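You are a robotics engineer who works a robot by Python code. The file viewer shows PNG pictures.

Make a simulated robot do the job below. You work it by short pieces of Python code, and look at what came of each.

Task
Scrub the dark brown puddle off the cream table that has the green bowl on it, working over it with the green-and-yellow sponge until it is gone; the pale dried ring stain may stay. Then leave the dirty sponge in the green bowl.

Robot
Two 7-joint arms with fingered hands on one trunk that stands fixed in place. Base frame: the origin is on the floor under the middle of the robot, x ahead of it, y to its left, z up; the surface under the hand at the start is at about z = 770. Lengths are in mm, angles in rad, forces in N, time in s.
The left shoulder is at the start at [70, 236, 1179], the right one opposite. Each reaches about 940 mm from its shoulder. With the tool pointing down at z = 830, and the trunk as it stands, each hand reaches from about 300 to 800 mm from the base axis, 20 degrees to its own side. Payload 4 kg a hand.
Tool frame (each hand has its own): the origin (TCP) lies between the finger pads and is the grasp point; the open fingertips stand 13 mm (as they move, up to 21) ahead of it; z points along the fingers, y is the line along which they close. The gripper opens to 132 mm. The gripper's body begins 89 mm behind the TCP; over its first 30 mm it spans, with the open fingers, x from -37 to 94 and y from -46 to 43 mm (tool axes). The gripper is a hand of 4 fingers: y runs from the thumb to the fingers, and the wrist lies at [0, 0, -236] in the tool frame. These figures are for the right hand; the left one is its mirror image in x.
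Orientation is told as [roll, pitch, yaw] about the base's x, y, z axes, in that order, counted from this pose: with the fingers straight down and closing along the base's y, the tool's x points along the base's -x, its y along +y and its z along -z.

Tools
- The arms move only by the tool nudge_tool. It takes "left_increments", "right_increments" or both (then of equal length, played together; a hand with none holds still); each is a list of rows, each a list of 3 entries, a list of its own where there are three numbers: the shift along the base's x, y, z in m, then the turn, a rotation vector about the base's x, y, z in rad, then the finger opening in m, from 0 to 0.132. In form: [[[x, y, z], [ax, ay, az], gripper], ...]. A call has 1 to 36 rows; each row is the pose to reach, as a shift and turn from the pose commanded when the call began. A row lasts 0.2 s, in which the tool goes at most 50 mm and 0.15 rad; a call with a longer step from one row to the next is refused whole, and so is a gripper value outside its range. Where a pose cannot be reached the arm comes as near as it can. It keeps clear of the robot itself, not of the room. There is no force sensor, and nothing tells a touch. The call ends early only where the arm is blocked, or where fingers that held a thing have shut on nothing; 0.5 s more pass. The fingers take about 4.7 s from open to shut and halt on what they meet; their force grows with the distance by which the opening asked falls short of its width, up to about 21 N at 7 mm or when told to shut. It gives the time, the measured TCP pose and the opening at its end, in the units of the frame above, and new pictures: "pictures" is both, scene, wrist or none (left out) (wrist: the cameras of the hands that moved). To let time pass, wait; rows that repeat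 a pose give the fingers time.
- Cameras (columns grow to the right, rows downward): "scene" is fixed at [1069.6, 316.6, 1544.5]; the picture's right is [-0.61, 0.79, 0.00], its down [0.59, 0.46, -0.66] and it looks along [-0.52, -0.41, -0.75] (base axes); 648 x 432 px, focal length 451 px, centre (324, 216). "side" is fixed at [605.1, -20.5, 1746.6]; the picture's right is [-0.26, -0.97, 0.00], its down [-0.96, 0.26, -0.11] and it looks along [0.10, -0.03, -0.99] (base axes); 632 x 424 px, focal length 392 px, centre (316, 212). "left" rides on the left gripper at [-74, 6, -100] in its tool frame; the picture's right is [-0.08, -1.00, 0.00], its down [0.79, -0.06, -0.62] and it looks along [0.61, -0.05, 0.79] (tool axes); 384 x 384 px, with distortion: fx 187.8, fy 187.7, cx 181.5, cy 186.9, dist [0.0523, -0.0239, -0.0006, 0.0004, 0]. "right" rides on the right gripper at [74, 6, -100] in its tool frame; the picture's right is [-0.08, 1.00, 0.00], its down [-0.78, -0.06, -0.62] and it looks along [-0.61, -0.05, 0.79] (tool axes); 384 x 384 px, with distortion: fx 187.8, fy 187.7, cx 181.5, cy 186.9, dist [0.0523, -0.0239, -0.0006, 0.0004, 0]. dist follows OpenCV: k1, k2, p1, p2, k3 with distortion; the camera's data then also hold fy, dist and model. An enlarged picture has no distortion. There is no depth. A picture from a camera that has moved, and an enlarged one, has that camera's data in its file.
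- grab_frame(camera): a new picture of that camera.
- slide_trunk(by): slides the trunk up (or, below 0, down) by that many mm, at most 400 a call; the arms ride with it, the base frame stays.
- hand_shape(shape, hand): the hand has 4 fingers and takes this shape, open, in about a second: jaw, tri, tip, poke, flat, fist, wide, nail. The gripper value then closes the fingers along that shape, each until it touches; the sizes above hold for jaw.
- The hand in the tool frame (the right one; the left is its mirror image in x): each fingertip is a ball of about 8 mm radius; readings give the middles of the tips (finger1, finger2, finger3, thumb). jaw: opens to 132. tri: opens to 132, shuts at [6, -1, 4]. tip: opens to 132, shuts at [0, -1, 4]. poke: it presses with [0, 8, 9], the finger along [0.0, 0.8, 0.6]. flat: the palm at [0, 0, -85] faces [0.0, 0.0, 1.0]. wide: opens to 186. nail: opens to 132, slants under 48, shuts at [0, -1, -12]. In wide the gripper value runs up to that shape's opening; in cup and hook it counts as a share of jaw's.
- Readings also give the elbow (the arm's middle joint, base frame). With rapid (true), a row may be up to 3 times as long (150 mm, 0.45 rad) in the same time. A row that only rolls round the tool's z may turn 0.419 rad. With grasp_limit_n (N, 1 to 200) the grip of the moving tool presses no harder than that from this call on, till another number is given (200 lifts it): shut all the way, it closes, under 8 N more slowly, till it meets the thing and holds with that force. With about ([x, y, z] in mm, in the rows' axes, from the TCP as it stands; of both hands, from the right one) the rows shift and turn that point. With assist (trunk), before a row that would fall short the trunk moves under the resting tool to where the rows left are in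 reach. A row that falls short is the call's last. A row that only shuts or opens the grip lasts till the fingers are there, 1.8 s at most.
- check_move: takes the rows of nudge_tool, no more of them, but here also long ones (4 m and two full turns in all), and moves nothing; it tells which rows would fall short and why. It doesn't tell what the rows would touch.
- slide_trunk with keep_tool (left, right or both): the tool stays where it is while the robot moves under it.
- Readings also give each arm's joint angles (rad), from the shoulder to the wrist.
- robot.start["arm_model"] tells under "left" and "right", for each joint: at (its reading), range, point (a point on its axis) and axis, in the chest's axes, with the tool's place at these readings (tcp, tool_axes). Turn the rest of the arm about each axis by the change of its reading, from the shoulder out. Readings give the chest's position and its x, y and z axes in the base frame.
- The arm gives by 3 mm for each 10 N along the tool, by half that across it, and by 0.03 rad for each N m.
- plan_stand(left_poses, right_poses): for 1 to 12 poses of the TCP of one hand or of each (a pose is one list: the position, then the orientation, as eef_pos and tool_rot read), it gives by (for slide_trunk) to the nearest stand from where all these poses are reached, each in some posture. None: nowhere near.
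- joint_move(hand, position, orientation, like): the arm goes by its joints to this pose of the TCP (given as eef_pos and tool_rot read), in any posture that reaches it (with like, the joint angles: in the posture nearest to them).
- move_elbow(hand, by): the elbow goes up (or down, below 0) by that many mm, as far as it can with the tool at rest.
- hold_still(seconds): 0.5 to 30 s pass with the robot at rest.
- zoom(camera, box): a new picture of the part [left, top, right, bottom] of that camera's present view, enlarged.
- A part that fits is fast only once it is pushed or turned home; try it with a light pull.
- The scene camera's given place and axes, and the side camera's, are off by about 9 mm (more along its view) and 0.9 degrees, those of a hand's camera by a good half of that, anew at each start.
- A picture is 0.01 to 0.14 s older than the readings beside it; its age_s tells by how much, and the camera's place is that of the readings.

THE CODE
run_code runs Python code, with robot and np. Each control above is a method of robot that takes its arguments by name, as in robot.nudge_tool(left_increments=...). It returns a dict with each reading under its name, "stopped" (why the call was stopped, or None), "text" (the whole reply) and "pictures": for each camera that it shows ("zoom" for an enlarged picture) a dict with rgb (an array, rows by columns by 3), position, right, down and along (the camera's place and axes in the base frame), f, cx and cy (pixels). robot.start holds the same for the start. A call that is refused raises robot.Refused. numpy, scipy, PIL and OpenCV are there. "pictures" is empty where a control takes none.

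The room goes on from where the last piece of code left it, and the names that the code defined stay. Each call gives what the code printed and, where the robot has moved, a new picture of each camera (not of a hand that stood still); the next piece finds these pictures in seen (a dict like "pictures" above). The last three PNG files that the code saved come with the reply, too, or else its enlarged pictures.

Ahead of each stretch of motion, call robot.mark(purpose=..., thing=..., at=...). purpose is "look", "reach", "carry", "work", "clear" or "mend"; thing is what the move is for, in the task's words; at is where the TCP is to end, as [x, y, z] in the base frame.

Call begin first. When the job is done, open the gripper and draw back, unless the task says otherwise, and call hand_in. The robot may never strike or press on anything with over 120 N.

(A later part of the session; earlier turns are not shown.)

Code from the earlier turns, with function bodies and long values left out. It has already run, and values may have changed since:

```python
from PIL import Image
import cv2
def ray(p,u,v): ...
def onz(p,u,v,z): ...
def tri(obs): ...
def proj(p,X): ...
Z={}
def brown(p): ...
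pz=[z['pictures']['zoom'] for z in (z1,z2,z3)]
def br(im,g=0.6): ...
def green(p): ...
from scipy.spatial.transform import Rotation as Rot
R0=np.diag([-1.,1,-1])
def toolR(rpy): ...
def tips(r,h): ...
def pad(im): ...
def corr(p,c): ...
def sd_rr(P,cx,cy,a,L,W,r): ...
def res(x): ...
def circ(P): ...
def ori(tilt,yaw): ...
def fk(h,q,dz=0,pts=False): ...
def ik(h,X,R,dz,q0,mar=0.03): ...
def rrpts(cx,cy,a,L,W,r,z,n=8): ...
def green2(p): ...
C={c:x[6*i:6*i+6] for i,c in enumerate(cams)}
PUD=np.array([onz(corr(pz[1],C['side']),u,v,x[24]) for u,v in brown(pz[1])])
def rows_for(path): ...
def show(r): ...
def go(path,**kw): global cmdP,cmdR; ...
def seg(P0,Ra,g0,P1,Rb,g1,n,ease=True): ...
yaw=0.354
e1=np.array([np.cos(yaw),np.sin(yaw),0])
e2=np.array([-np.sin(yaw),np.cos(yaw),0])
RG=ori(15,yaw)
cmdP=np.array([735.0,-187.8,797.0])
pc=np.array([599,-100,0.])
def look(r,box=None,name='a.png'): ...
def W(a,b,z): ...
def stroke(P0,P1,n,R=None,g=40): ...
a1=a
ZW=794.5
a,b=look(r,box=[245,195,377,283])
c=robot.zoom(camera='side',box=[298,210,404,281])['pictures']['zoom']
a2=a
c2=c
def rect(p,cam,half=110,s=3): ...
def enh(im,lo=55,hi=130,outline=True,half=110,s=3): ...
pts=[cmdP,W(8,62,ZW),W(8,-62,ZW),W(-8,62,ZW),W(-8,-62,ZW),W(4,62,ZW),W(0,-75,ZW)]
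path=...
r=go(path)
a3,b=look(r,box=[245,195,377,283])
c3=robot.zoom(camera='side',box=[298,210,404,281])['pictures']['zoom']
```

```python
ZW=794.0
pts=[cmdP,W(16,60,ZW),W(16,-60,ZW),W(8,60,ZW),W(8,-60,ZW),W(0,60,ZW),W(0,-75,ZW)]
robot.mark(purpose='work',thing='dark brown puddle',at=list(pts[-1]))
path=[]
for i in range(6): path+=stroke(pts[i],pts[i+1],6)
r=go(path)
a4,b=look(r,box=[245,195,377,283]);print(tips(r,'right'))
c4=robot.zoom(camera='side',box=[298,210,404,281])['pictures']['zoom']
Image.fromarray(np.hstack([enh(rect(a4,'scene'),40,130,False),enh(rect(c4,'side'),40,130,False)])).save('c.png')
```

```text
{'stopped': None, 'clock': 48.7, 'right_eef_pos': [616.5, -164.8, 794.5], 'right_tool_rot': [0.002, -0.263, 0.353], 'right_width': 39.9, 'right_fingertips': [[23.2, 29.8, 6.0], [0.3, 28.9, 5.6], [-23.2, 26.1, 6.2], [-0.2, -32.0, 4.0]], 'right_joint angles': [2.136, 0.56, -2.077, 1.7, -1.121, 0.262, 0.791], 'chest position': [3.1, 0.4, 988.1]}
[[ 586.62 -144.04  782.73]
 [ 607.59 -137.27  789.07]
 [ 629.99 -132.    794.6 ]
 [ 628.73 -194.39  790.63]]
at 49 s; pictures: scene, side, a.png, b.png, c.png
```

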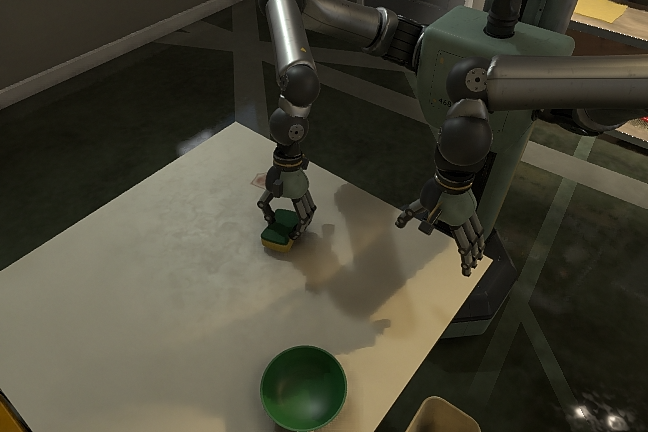

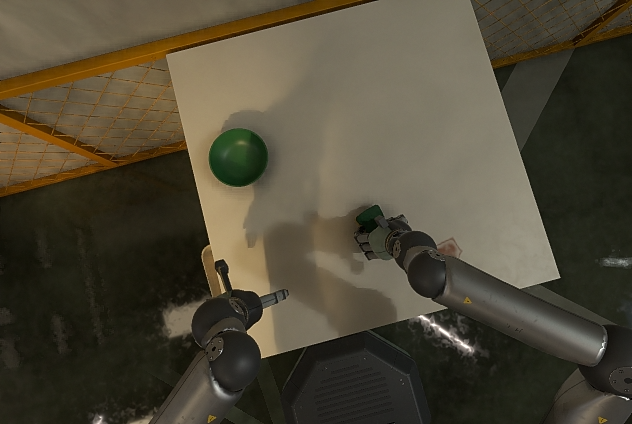

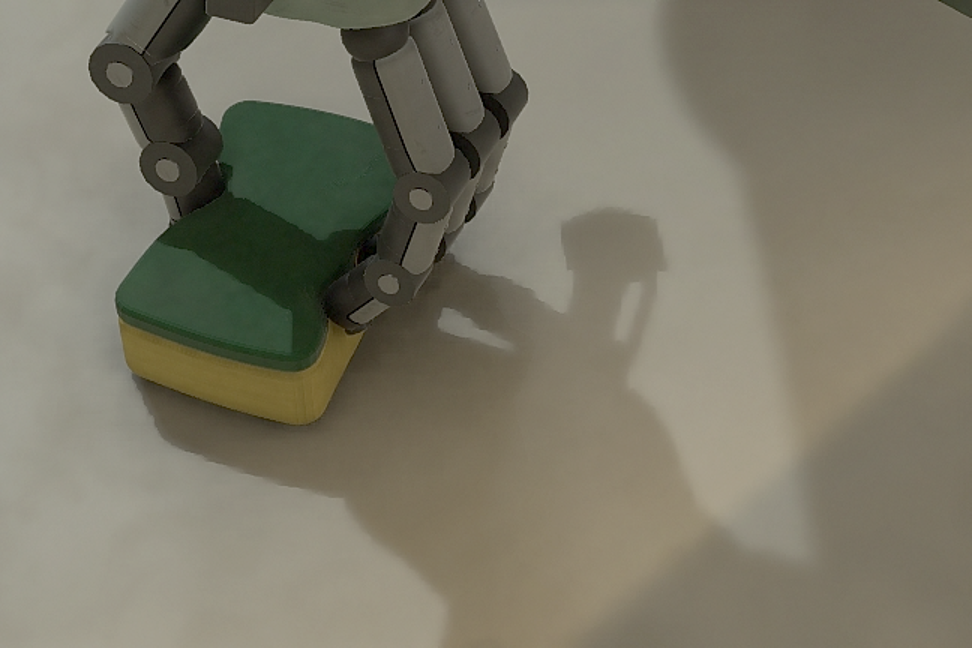

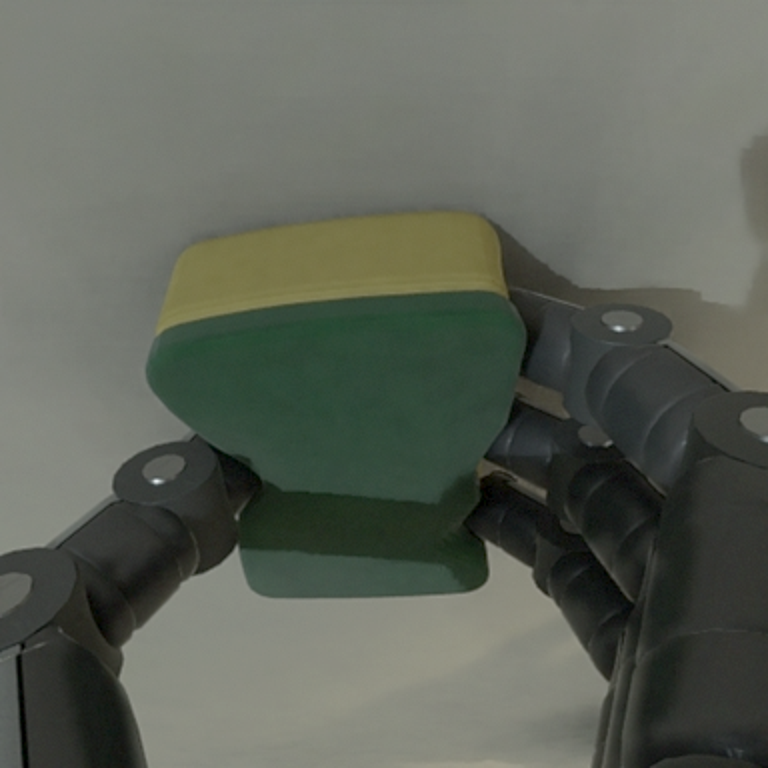

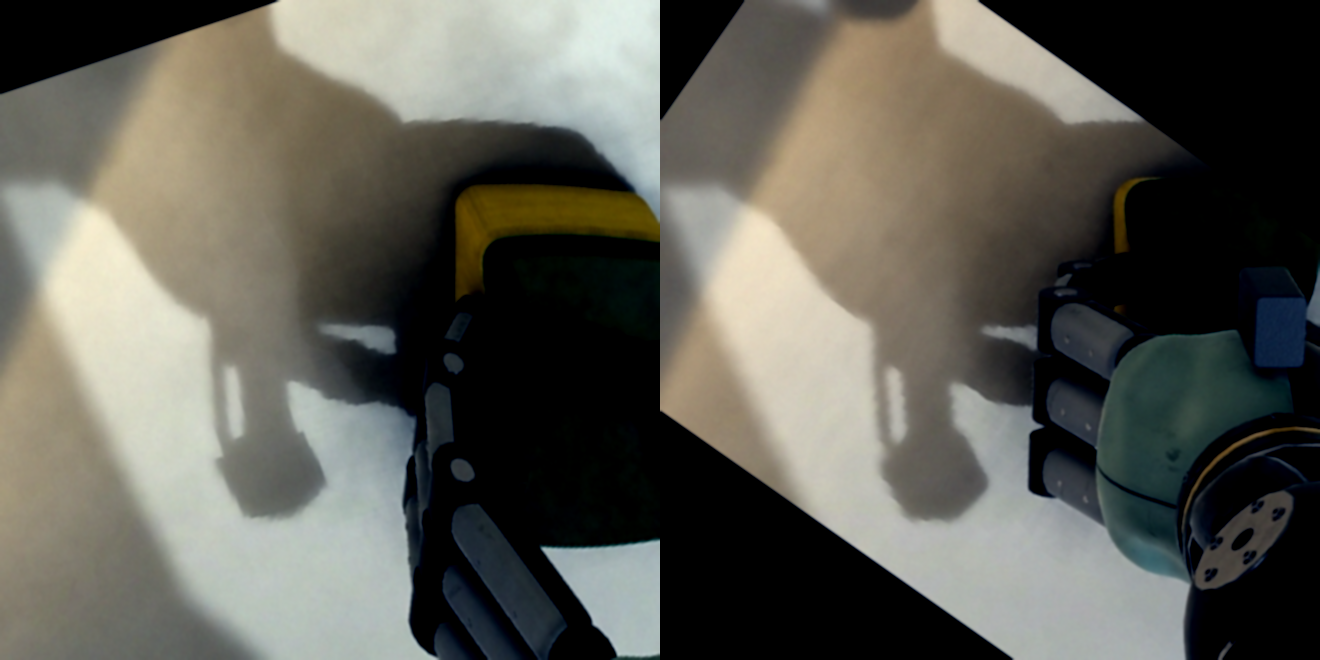

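```python
r4=r
def intool(p,uv,Pt,rpy,xt):
    o,d=ray(p,*uv);R=toolR(rpy);o=R.T@(o-np.array(Pt));d=R.T@d;return o+d*(xt-o[0])/d[0]
p=corr(a4,C['scene'])
print('hold',[intool(p,np.array(uv)/1.5,r4['right_eef_pos'],r4['right_tool_rot'],xt) for uv,xt in [((388,284),-33),((421,198),-33),((167,169),-10),((119,73),-10)]])
p=corr(Z['g1'],C['scene'])
print('84',[intool(p,uv,[737.3,-191.2,799.9],[0,-.261,.357],xt) for uv,xt in [((445,236),-33),((441,156),-33),((165,112),-10),((149,33),-10)]])
p=corr(b,C['right'])
print('hold cam',[intool(p,np.array(uv)/2,r4['right_eef_pos'],r4['right_tool_rot'],xt) for uv,xt in [((622,321),33),((765,422),33),((163,469),10)]])
# sponge corners relative to TCP
p=corr(a4,C['scene'])
for uv in [(113,308),(318,368),(228,95)]:
    X=onz(p,uv[0]/1.5,uv[1]/1.5,801)-r4['right_eef_pos'];print(X@e1,X@e2,X[2])
p=corr(b,C['right'])
for uv in [(150,352),(522,308),(245,597),(490,592)]:
    X=onz(p,uv[0]/2,uv[1]/2,802)-r4['right_eef_pos'];print('cam',X@e1,X@e2,X[2])
BC=np.array([870.5,108.3,0])
yb=0.40;f1=np.array([np.cos(yb),np.sin(yb),0]);f2=np.array([-np.sin(yb),np.cos(yb),0])
for tilt,back in [(40,22),(43,22),(43,16),(46,16),(46,10),(49,10)]:
    P=BC-back*f1-3*f2
    ck=robot.check_move(right_increments=rows_for([(cmdP+[20,20,60],ori(18,yaw),40),(P+[0,0,875]-8*f1,ori(tilt,yb),40),(P+[0,0,830],ori(tilt,yb),40)]))
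    print(tilt,back,ck['text'][:400])
```

```text
hold [array([-33.  ,  41.13, -11.89]), array([-33.  ,  49.7 , -44.59]), array([-10.  , -39.1 , -15.53]), array([-10.  , -54.79, -45.46])]
84 [array([-33.  ,  60.87, -18.67]), array([-33.  ,  59.71, -51.94]), array([-10.  , -56.79, -18.72]), array([-10.  , -60.59, -51.4 ])]
hold cam [array([ 33.  ,  39.49, -16.51]), array([ 33.  ,  46.9 , -45.94]), array([ 10.  , -40.31, -15.83])]
52.439571163043325 -37.18475382756393 6.5
54.3363200590982 28.453638694033003 6.5
-37.70768618034669 -38.57265392161514 6.500000000000114
cam -37.21322284342051 -34.766631114387856 7.5
cam -40.2091303710967 23.583688878871854 7.5
cam 50.88398351718315 -42.417895032648815 7.5
cam 57.090887646930874 24.723569762704233 7.5
40 22 every row is in reach
right fingertips at the last pose, as now bent (base frame): [[828.0, 118.0, 809.0], [844.0, 124.0, 824.0], [861.0, 129.0, 839.0], [866.0, 69.0, 826.0]]
43 22 every row is in reach
right fingertips at the last pose, as now bent (base frame): [[829.0, 119.0, 809.0], [845.0, 124.0, 824.0], [861.0, 129.0, 840.0], [867.0, 69.0, 826.0]]
43 16 every row is in reach
right fingertips at the last pose, as now bent (base frame): [[834.0, 121.0, 809.0], [850.0, 127.0, 824.0], [866.0, 132.0, 840.0], [872.0, 71.0, 826.0]]
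46 16 every row is in reach
right fingertips at the last pose, as now bent (base frame): [[835.0, 122.0, 808.0], [850.0, 127.0, 825.0], [866.0, 131.0, 841.0], [872.0, 71.0, 826.0]]
46 10 every row is in reach
right fingertips at the last pose, as now bent (base frame): [[841.0, 124.0, 808.0], [856.0, 129.0, 825.0], [871.0, 134.0, 841.0], [878.0, 73.0, 826.0]]
49 10 every row is in reach
right fingertips at the last pose, as now bent (base frame): [[842.0, 124.0, 807.0], [856.0, 129.0, 825.0], [871.0, 133.0, 842.0], [878.0, 73.0, 826.0]]
at 49 s; pictures: scene, side
```

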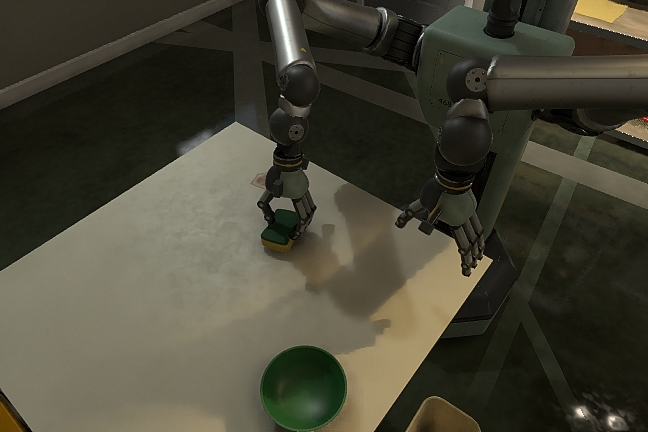

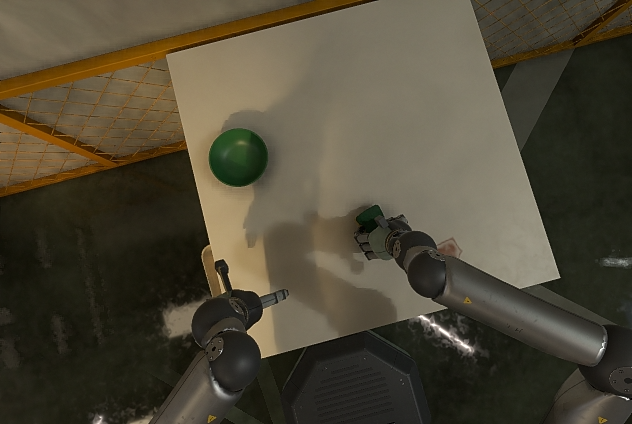

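```python
rs=np.linspace(0,67,80);prof=np.c_[rs,775+42*(np.clip(rs-30,0,None)/37)**2.2]
prof=np.vstack([prof,np.c_[np.linspace(67,71.3,6),np.full(6,817)]])
def dbowl(X):
    q=np.c_[np.linalg.norm(X[:,:2]-BC[:2],axis=1),X[:,2]]
    d=np.linalg.norm(q[:,None]-prof[None],axis=2).min(1)
    return np.where((q[:,0]<71.3)&(q[:,1]<np.interp(q[:,0],prof[:,0],prof[:,1])),-d,d)
def handpts(g):
    t=(g-40)/44;L=lambda a,b:np.array(a)*(1-t)+np.array(b)*t;P=[]
    for xs,ch in [((23,0,-23),[L([29,6],[49,5]),L([40,-15],[60,-19]),L([48,-45],[60,-52])]),((0,),[L([-32,4],[-52,4]),L([-40,-16],[-57,-19]),L([-55,-45],[-61,-51])])]:
        for xx in xs:
            for i in range(2):
                for s in np.linspace(0,1,5): P.append([xx,*(ch[i]*(1-s)+ch[i+1]*s),8.5])
            for j in (1,2):
                for an in np.linspace(0,2*np.pi,12,endpoint=False): P.append([xx+10,*(ch[j]+9*np.array([np.cos(an),np.sin(an)])),0])
    return np.array(P)
HP=np.vstack([handpts(g) for g in (40,55,70)])
RT=RG.as_matrix()@R0
spw=np.vstack([rrpts(*(7.5*e1-6*e2)[:2],yaw,94,63,7,zz,4) for zz in (-25,7)]);spt=spw@RT
out=[]
for tilt,back in [(40,22),(42,18),(44,14),(46,10)]:
  for spin in (0,-8,-16,8,16,24):
    for lat in (-6,-3,0,3,6):
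        R=ori(tilt,yb).as_matrix()@R0@Rot.from_euler('z',spin,degrees=True).as_matrix()
        for zz in range(815,850):
            P=BC-back*f1+lat*f2+[0,0,zz]
            ch=(dbowl(HP[:,:3]@R.T+P)-HP[:,3]).min();cs=dbowl(spt@R.T+P).min()
            if ch>4 and cs>0:
                cc=(spt@R.T+P).mean(0)-BC
                out.append((round(cc[2],1),tilt,back,spin,lat,zz,round(ch,1),round(cs,1),round(cc@f1,1),round(cc@f2,1)));break
for o_ in sorted(out)[:14]: print(np.array(o_))
print([np.array(o_) for o_ in sorted(out) if o_[3]==0][:4])
```

```text
[823.8  46.   10.   16.    3.  829.    4.1   4.4  -0.2  -4.1]
[825.5  44.   14.   16.    0.  831.    4.7   2.5  -4.4  -7.1]
[825.5  44.   14.   16.    3.  831.    4.    3.4  -4.4  -4.1]
[825.8  46.   10.   16.   -3.  831.    4.1   4.2  -0.2 -10.1]
[825.8  46.   10.   16.    0.  831.    4.8   5.1  -0.2  -7.1]
[826.5  44.   14.   16.   -3.  832.    5.    2.1  -4.4 -10.1]
[826.8  46.   10.   16.   -6.  832.    4.1   3.7  -0.2 -13.1]
[827.1  46.   10.   24.    6.  833.    4.7   7.2  -0.9  -1.5]
[827.2  42.   18.   16.    0.  833.    6.3   0.7  -8.6  -7.1]
[827.2  42.   18.   16.    3.  833.    4.4   1.5  -8.6  -4.1]
[827.2  44.   14.    8.   -6.  832.    4.6   0.6  -3.7 -12.6]
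[827.5  42.   18.   24.    6.  834.    4.6   1.8  -9.4  -1.5]
[827.5  44.   14.   16.   -6.  833.    4.5   1.6  -4.4 -13.1]
[827.5  46.   10.    8.   -6.  832.    4.4   3.3   0.5 -12.6]
[array([832.4,  42. ,  18. ,   0. ,  -6. , 837. ,   4.4,   0.4,  -7.2,
       -12. ]), array([832.8,  44. ,  14. ,   0. ,  -6. , 837. ,   4.1,   3.2,  -3.1,
       -12. ]), array([833.8,  44. ,  14. ,   0. ,  -3. , 838. ,   4.4,   5.6,  -3.1,
        -9. ]), array([834.1,  46. ,  10. ,   0. ,  -6. , 838. ,   4.3,   6.3,   1.1,
       -12. ])]
at 49 s; pictures: none, as the robot has not moved
```

```python
RB=Rot.from_matrix(ori(42.5,yb).as_matrix()@R0@Rot.from_euler('z',14,degrees=True).as_matrix()@R0.T)
PB=BC-17*f1+2*f2+[0,0,833];PH=PB+[0,0,38]-3*f1
ctrl=[cmdP.copy(),cmdP+[10,10,110],PH-50*f1-15*f2+[0,0,50],PH]
n=16;path=[];dv=(RB*RG.inv()).as_rotvec()
for i in range(1,n+1):
    t=i/n;s=t*t*(3-2*t)
    P=(1-s)**3*ctrl[0]+3*s*(1-s)**2*ctrl[1]+3*s*s*(1-s)*ctrl[2]+s**3*ctrl[3]
    u=np.clip((s-0.08)/0.8,0,1);u=u*u*(3-2*u)
    path.append((P,Rot.from_rotvec(dv*u)*RG,40))
print([round(float(dbowl(spt@(R.as_matrix()@R0).T+P).min())) for P,R,g in path],np.linalg.norm(np.diff([p_[0] for p_ in path],axis=0),axis=1).max())
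ck=robot.check_move(right_increments=rows_for(path+[(PB,RB,40)]));print(ck['text'])
if ck['text'].startswith('every row'):
    robot.mark(purpose='carry',thing='dirty sponge to the green bowl',at=list(PB))
    r=go(path)
    a5,b=look(r)
    a6=robot.zoom(camera='scene',box=[245,195,377,283])['pictures']['zoom']
    c6=robot.zoom(camera='side',box=[290,195,440,296])['pictures']['zoom']
    Image.fromarray(np.hstack([enh(rect(a6,'scene'),40,130),enh(rect(c6,'side'),40,130)])).save('c.png')
```

```text
[245, 242, 235, 220, 197, 167, 133, 102, 82, 77, 52, 34, 21, 17, 17, 18] 45.60009322763211
every row is in reach
right fingertips at the last pose, as now bent (base frame): [[835.0, 132.0, 817.0], [852.0, 132.0, 832.0], [870.0, 132.0, 847.0], [864.0, 74.0, 824.0]]
{'stopped': None, 'clock': 52.5, 'right_eef_pos': [851.9, 105.1, 870.2], 'right_tool_rot': [0.219, -0.714, 0.07], 'right_width': 40.0, 'right_fingertips': [[23.2, 29.8, 6.0], [0.3, 28.9, 5.6], [-23.2, 26.1, 6.2], [-0.2, -32.0, 4.0]], 'right_joint angles': [1.822, -0.379, -2.365, 0.264, -0.698, 0.557, 1.016], 'chest position': [3.9, 1.9, 988.6]}
at 53 s; pictures: scene, right, side, a.png, b.png, c.png
```

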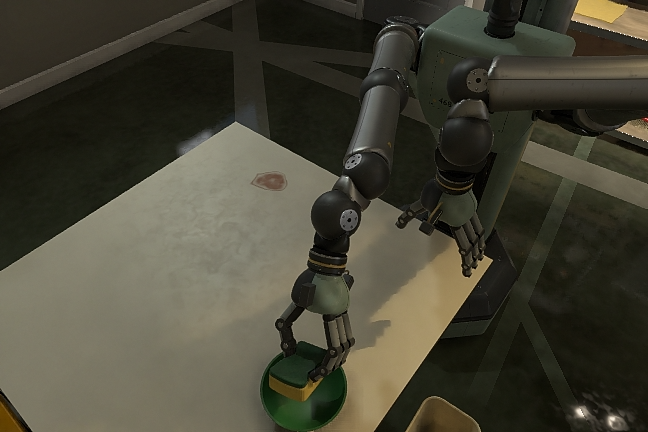

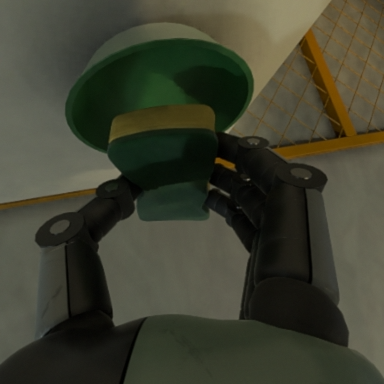

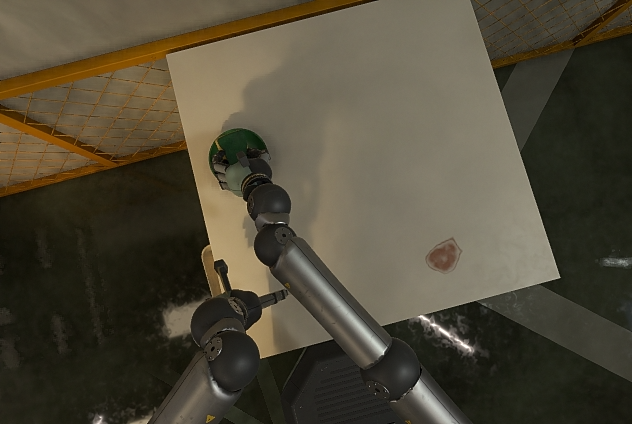

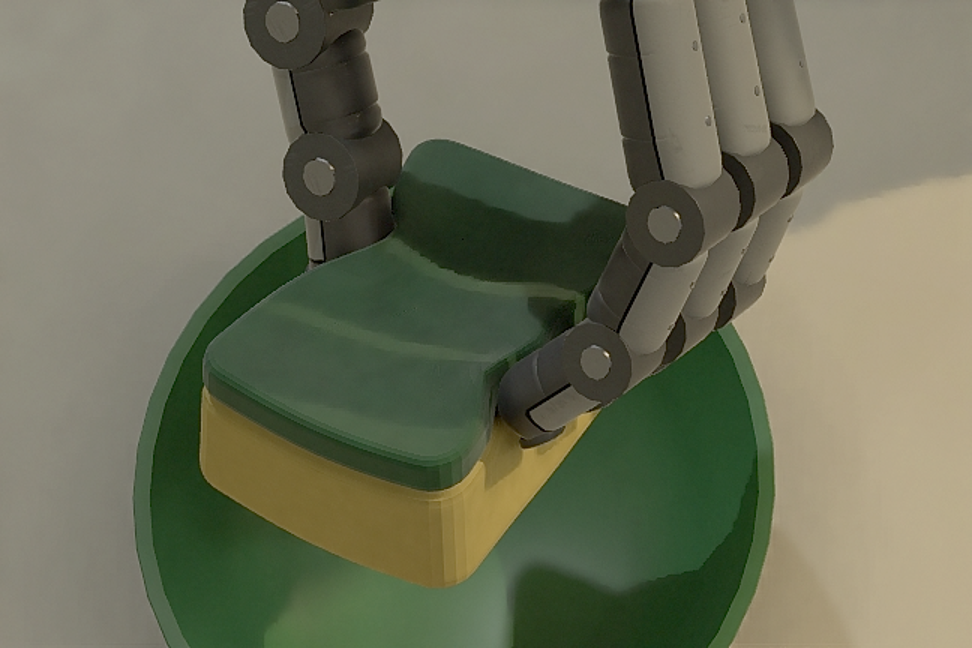

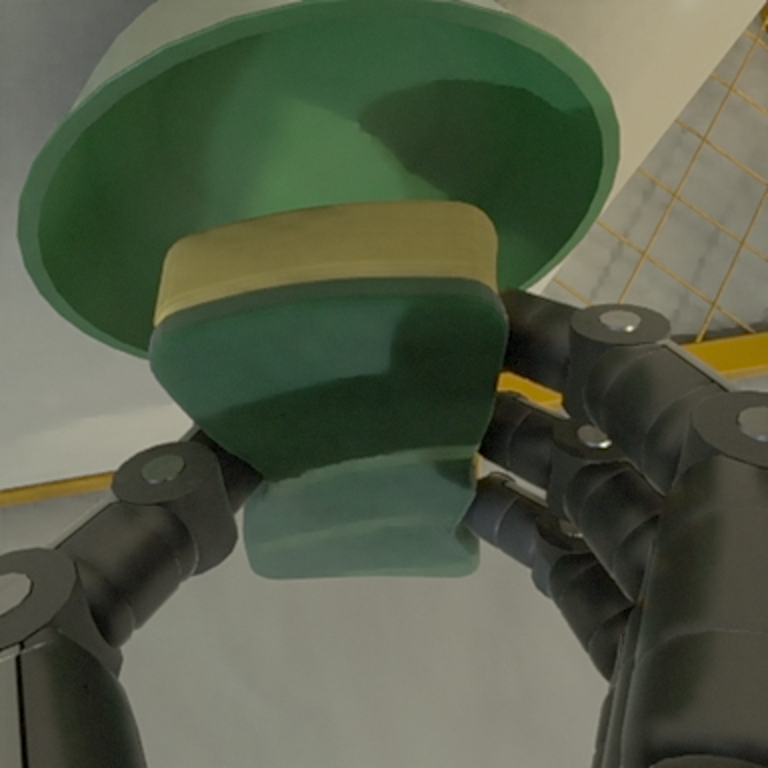

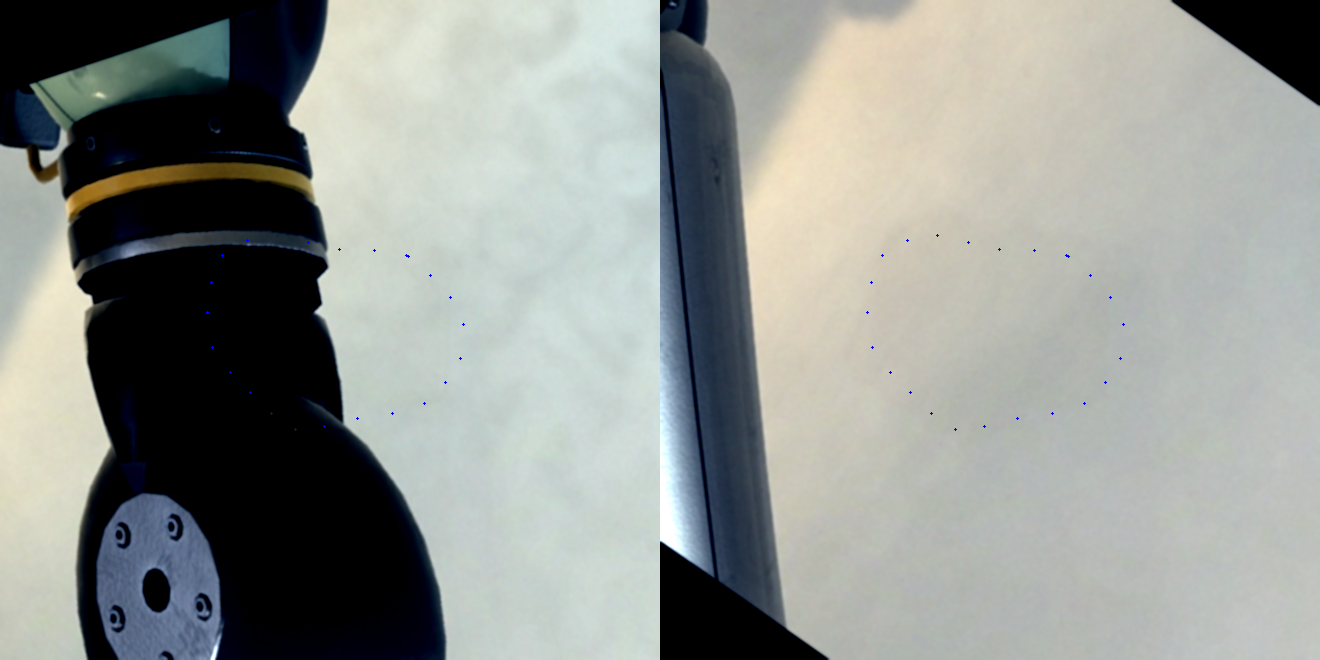

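```python
r5=r
ims=[rect(robot.zoom(camera='side',box=[290,195,440,296])['pictures']['zoom'],'side') for _ in range(4)]
m=cv2.GaussianBlur(np.mean(ims,0),(0,0),2);m0=cv2.GaussianBlur(rect(pz[1],'side'),(0,0),2)
def st(m):
    ref=np.median(m[460:520,250:450].reshape(-1,3),0);return np.clip((m-ref)*10+128,0,255).astype(np.uint8)
Image.fromarray(np.hstack([st(m),st(m0)])).save('a.png')
print(m[330,170:520:30]);print(m[180:500:30,330])
p=corr(b,C['right'])
rim=[(18,220),(50,135),(150,55),(300,7),(550,45),(620,150),(590,230),(530,285),(120,348),(50,298)]
for zz in (813,817,821):
    P=np.array([onz(p,u/2,v/2,zz) for u,v in rim]);c_,r_=circ(P);print(zz,c_,r_,np.linalg.norm(P[:,:2]-c_,axis=1).std())
```

```text
[[114.78 105.13  86.09]
 [112.58 103.03  84.76]
 [110.09 101.48  84.16]
 [109.74 101.03  84.6 ]
 [108.16 100.99  84.18]
 [107.26 100.23  84.1 ]
 [105.32  99.01  83.44]
 [103.44  97.47  82.16]
 [103.03  97.26  81.83]
 [102.14  97.04  81.18]
 [103.02  97.    83.89]
 [103.9   98.59  84.87]]
[[111.94 102.94  85.06]
 [111.44 103.22  85.95]
 [109.45 101.3   84.11]
 [108.35 101.14  83.74]
 [107.02 100.21  83.83]
 [106.34  99.8   83.77]
 [103.99  97.58  81.26]
 [102.73  96.93  80.88]
 [101.81  96.29  81.17]
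 [103.04  97.07  84.2 ]
 [102.8   97.45  84.02]]
813 [873.28 108.82] 72.65086453080234 0.8128506169184933
817 [866.53 107.43] 69.28175939787867 0.7751555501984716
821 [859.78 106.04] 65.91265426496344 0.7374604834784542
at 53 s; pictures: a.png
```

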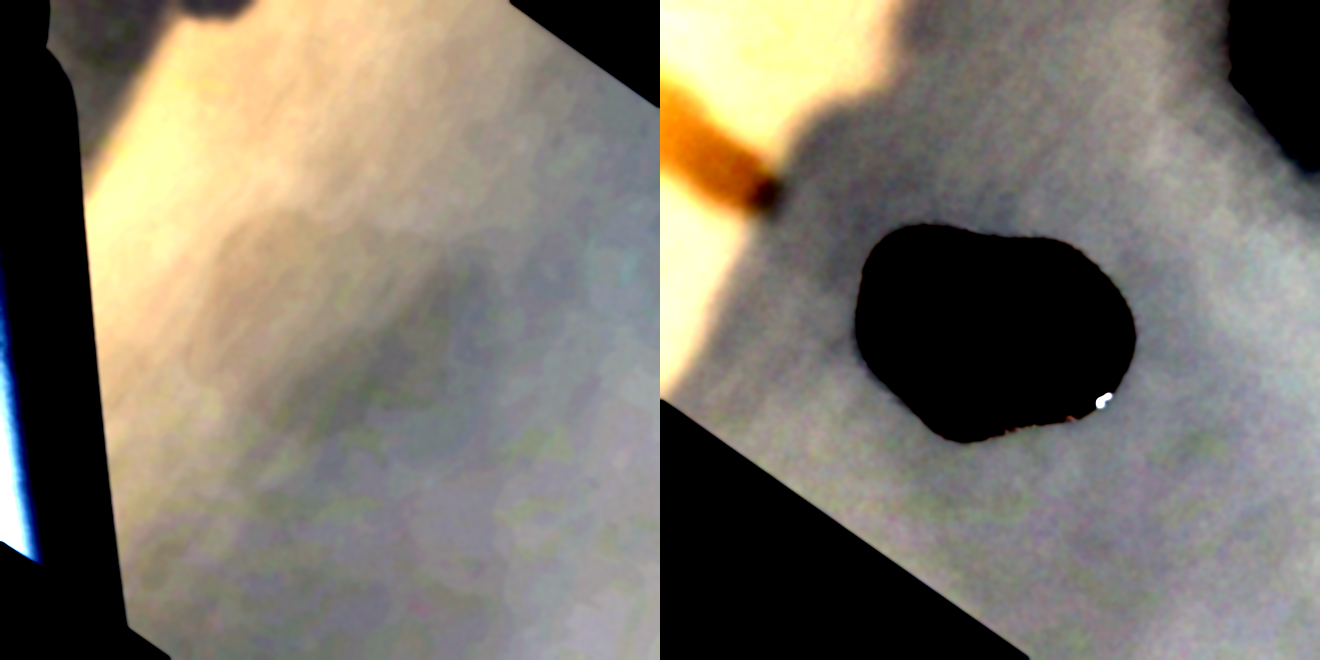

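```python
PB[2]=832
robot.mark(purpose='carry',thing='dirty sponge into the green bowl',at=list(PB))
path=stroke(cmdP,PB,5,RB,40)+[(PB,RB,55),(PB,RB,72)]
r=go(path)
a,b=look(r,box=[232,336,376,432])
```

```text
{'stopped': None, 'clock': 55.3, 'right_eef_pos': [859.5, 105.3, 831.6], 'right_tool_rot': [0.219, -0.714, 0.07], 'right_width': 72.0, 'right_fingertips': [[22.7, 43.3, 4.3], [0.3, 43.7, 4.5], [-23.4, 44.2, 4.7], [0.0, -45.5, 4.1]], 'right_joint angles': [1.773, -0.365, -2.421, 0.309, -0.613, 0.517, 1.086], 'chest position': [4.0, 1.9, 989.0]}
at 55 s; pictures: scene, right, side, a.png, b.png
```

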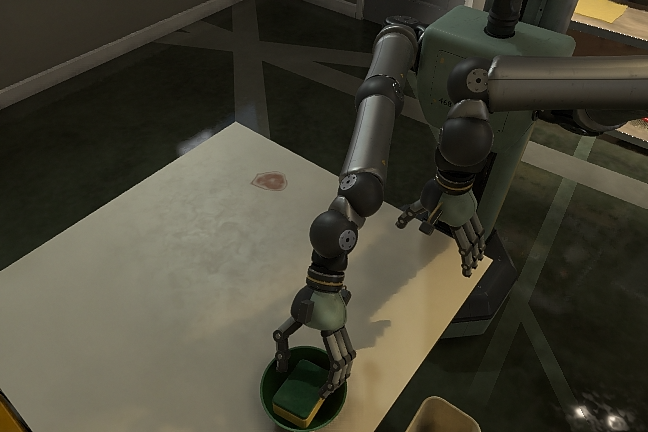

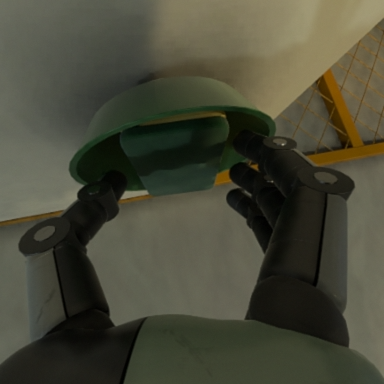

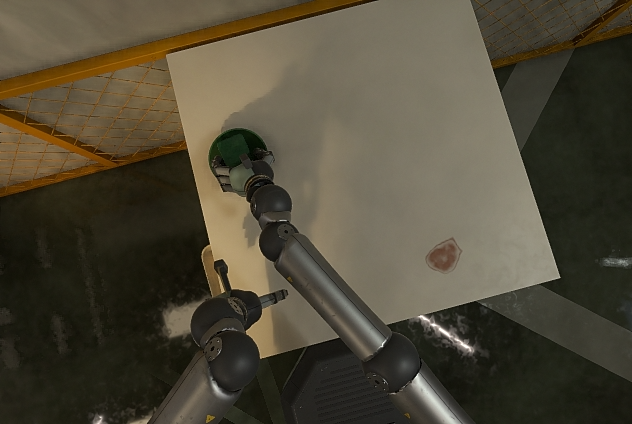

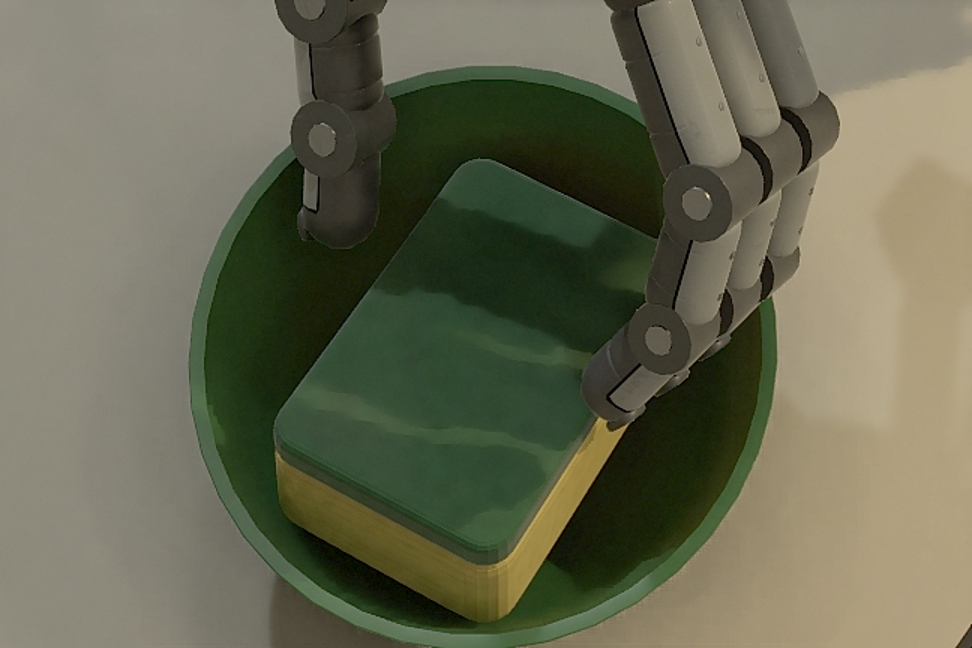

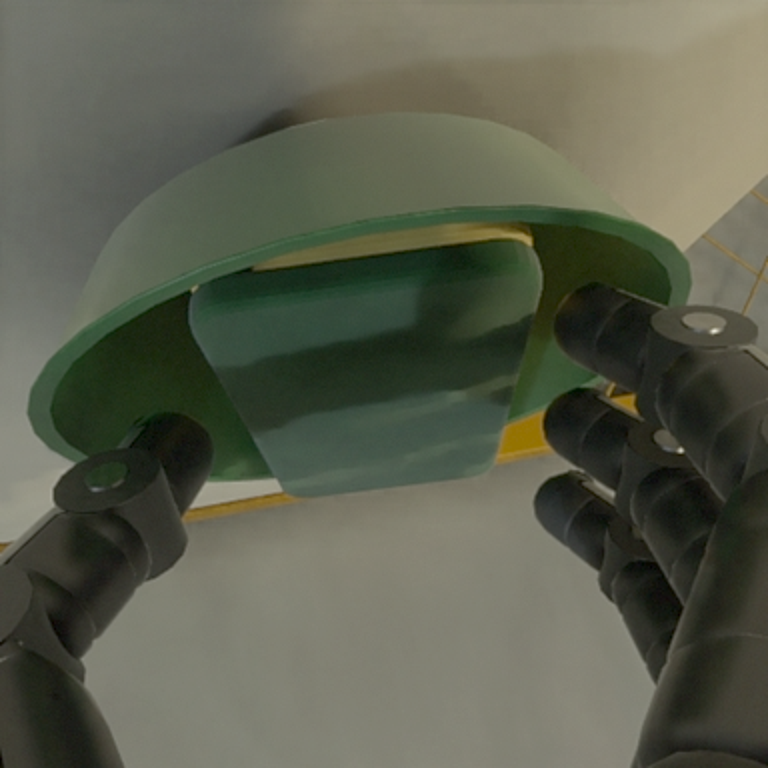

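```python
PE=np.array([735,-60,975.]);RE=ori(30,0.3)
ctrl=[cmdP.copy(),cmdP-25*f1+[0,0,70],PE+[40,60,-10],PE]
n=12;path=[];dv=(RE*RB.inv()).as_rotvec()
for i in range(1,n+1):
    t=i/n;s=t*t*(3-2*t)
    P=(1-s)**3*ctrl[0]+3*s*(1-s)**2*ctrl[1]+3*s*s*(1-s)*ctrl[2]+s**3*ctrl[3]
    u=np.clip((s-0.2)/0.8,0,1);u=u*u*(3-2*u)
    path.append((P,Rot.from_rotvec(dv*u)*RB,72+60*np.clip((i-2)/9,0,1)))
ck=robot.check_move(right_increments=rows_for(path));print(ck['text'])
if ck['text'].startswith('every row'):
    robot.mark(purpose='clear',thing='dirty sponge in the green bowl',at=list(PE))
    r=go(path)
    a=robot.zoom(camera='scene',box=[232,336,376,432])['pictures']['zoom']
    c=robot.zoom(camera='side',box=[185,120,295,194])['pictures']['zoom']
    d=robot.zoom(camera='scene',box=[245,195,377,283])['pictures']['zoom']
    for im,nm in ((a,'a'),(c,'b'),(d,'c')): Image.fromarray(br(im['rgb'])).save(nm+'.png')
```

```text
every row is in reach
right fingertips at the last pose, as now bent (base frame): [[706.0, -23.0, 958.0], [725.0, -17.0, 969.0], [744.0, -11.0, 981.0], [751.0, -103.0, 970.0]]
{'stopped': None, 'clock': 58.8, 'right_eef_pos': [735.9, -60.1, 973.7], 'right_tool_rot': [-0.003, -0.522, 0.298], 'right_width': 131.0, 'right_fingertips': [[22.9, 74.1, 4.8], [0.4, 74.2, 5.7], [-23.0, 74.4, 5.1], [0.0, -74.5, 2.6]], 'right_joint angles': [2.325, 0.159, -2.178, 1.169, -0.984, 0.508, 0.841], 'chest position': [3.3, 0.4, 988.7]}
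at 59 s; pictures: scene, right, side, a.png, b.png, c.png
```

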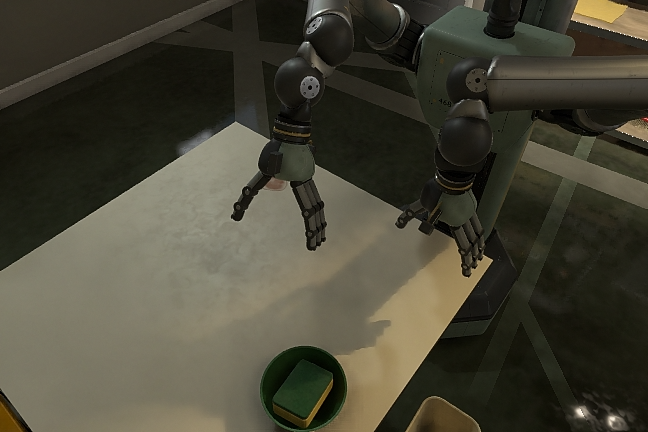

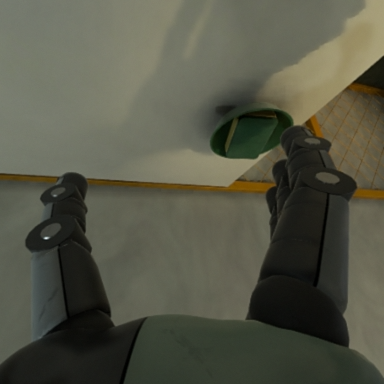

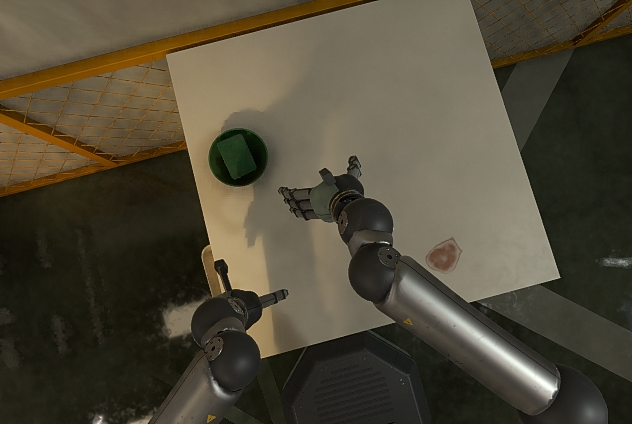

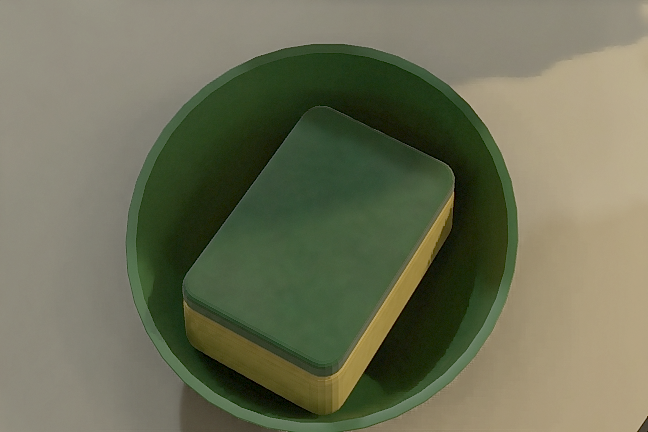

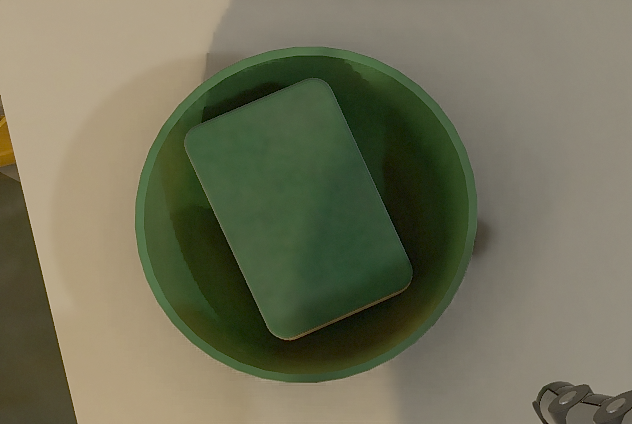

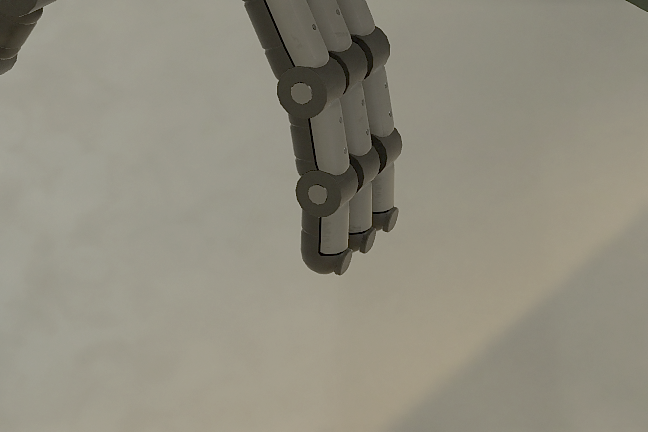

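Request:
hand_in()

```text
Handed in.
```

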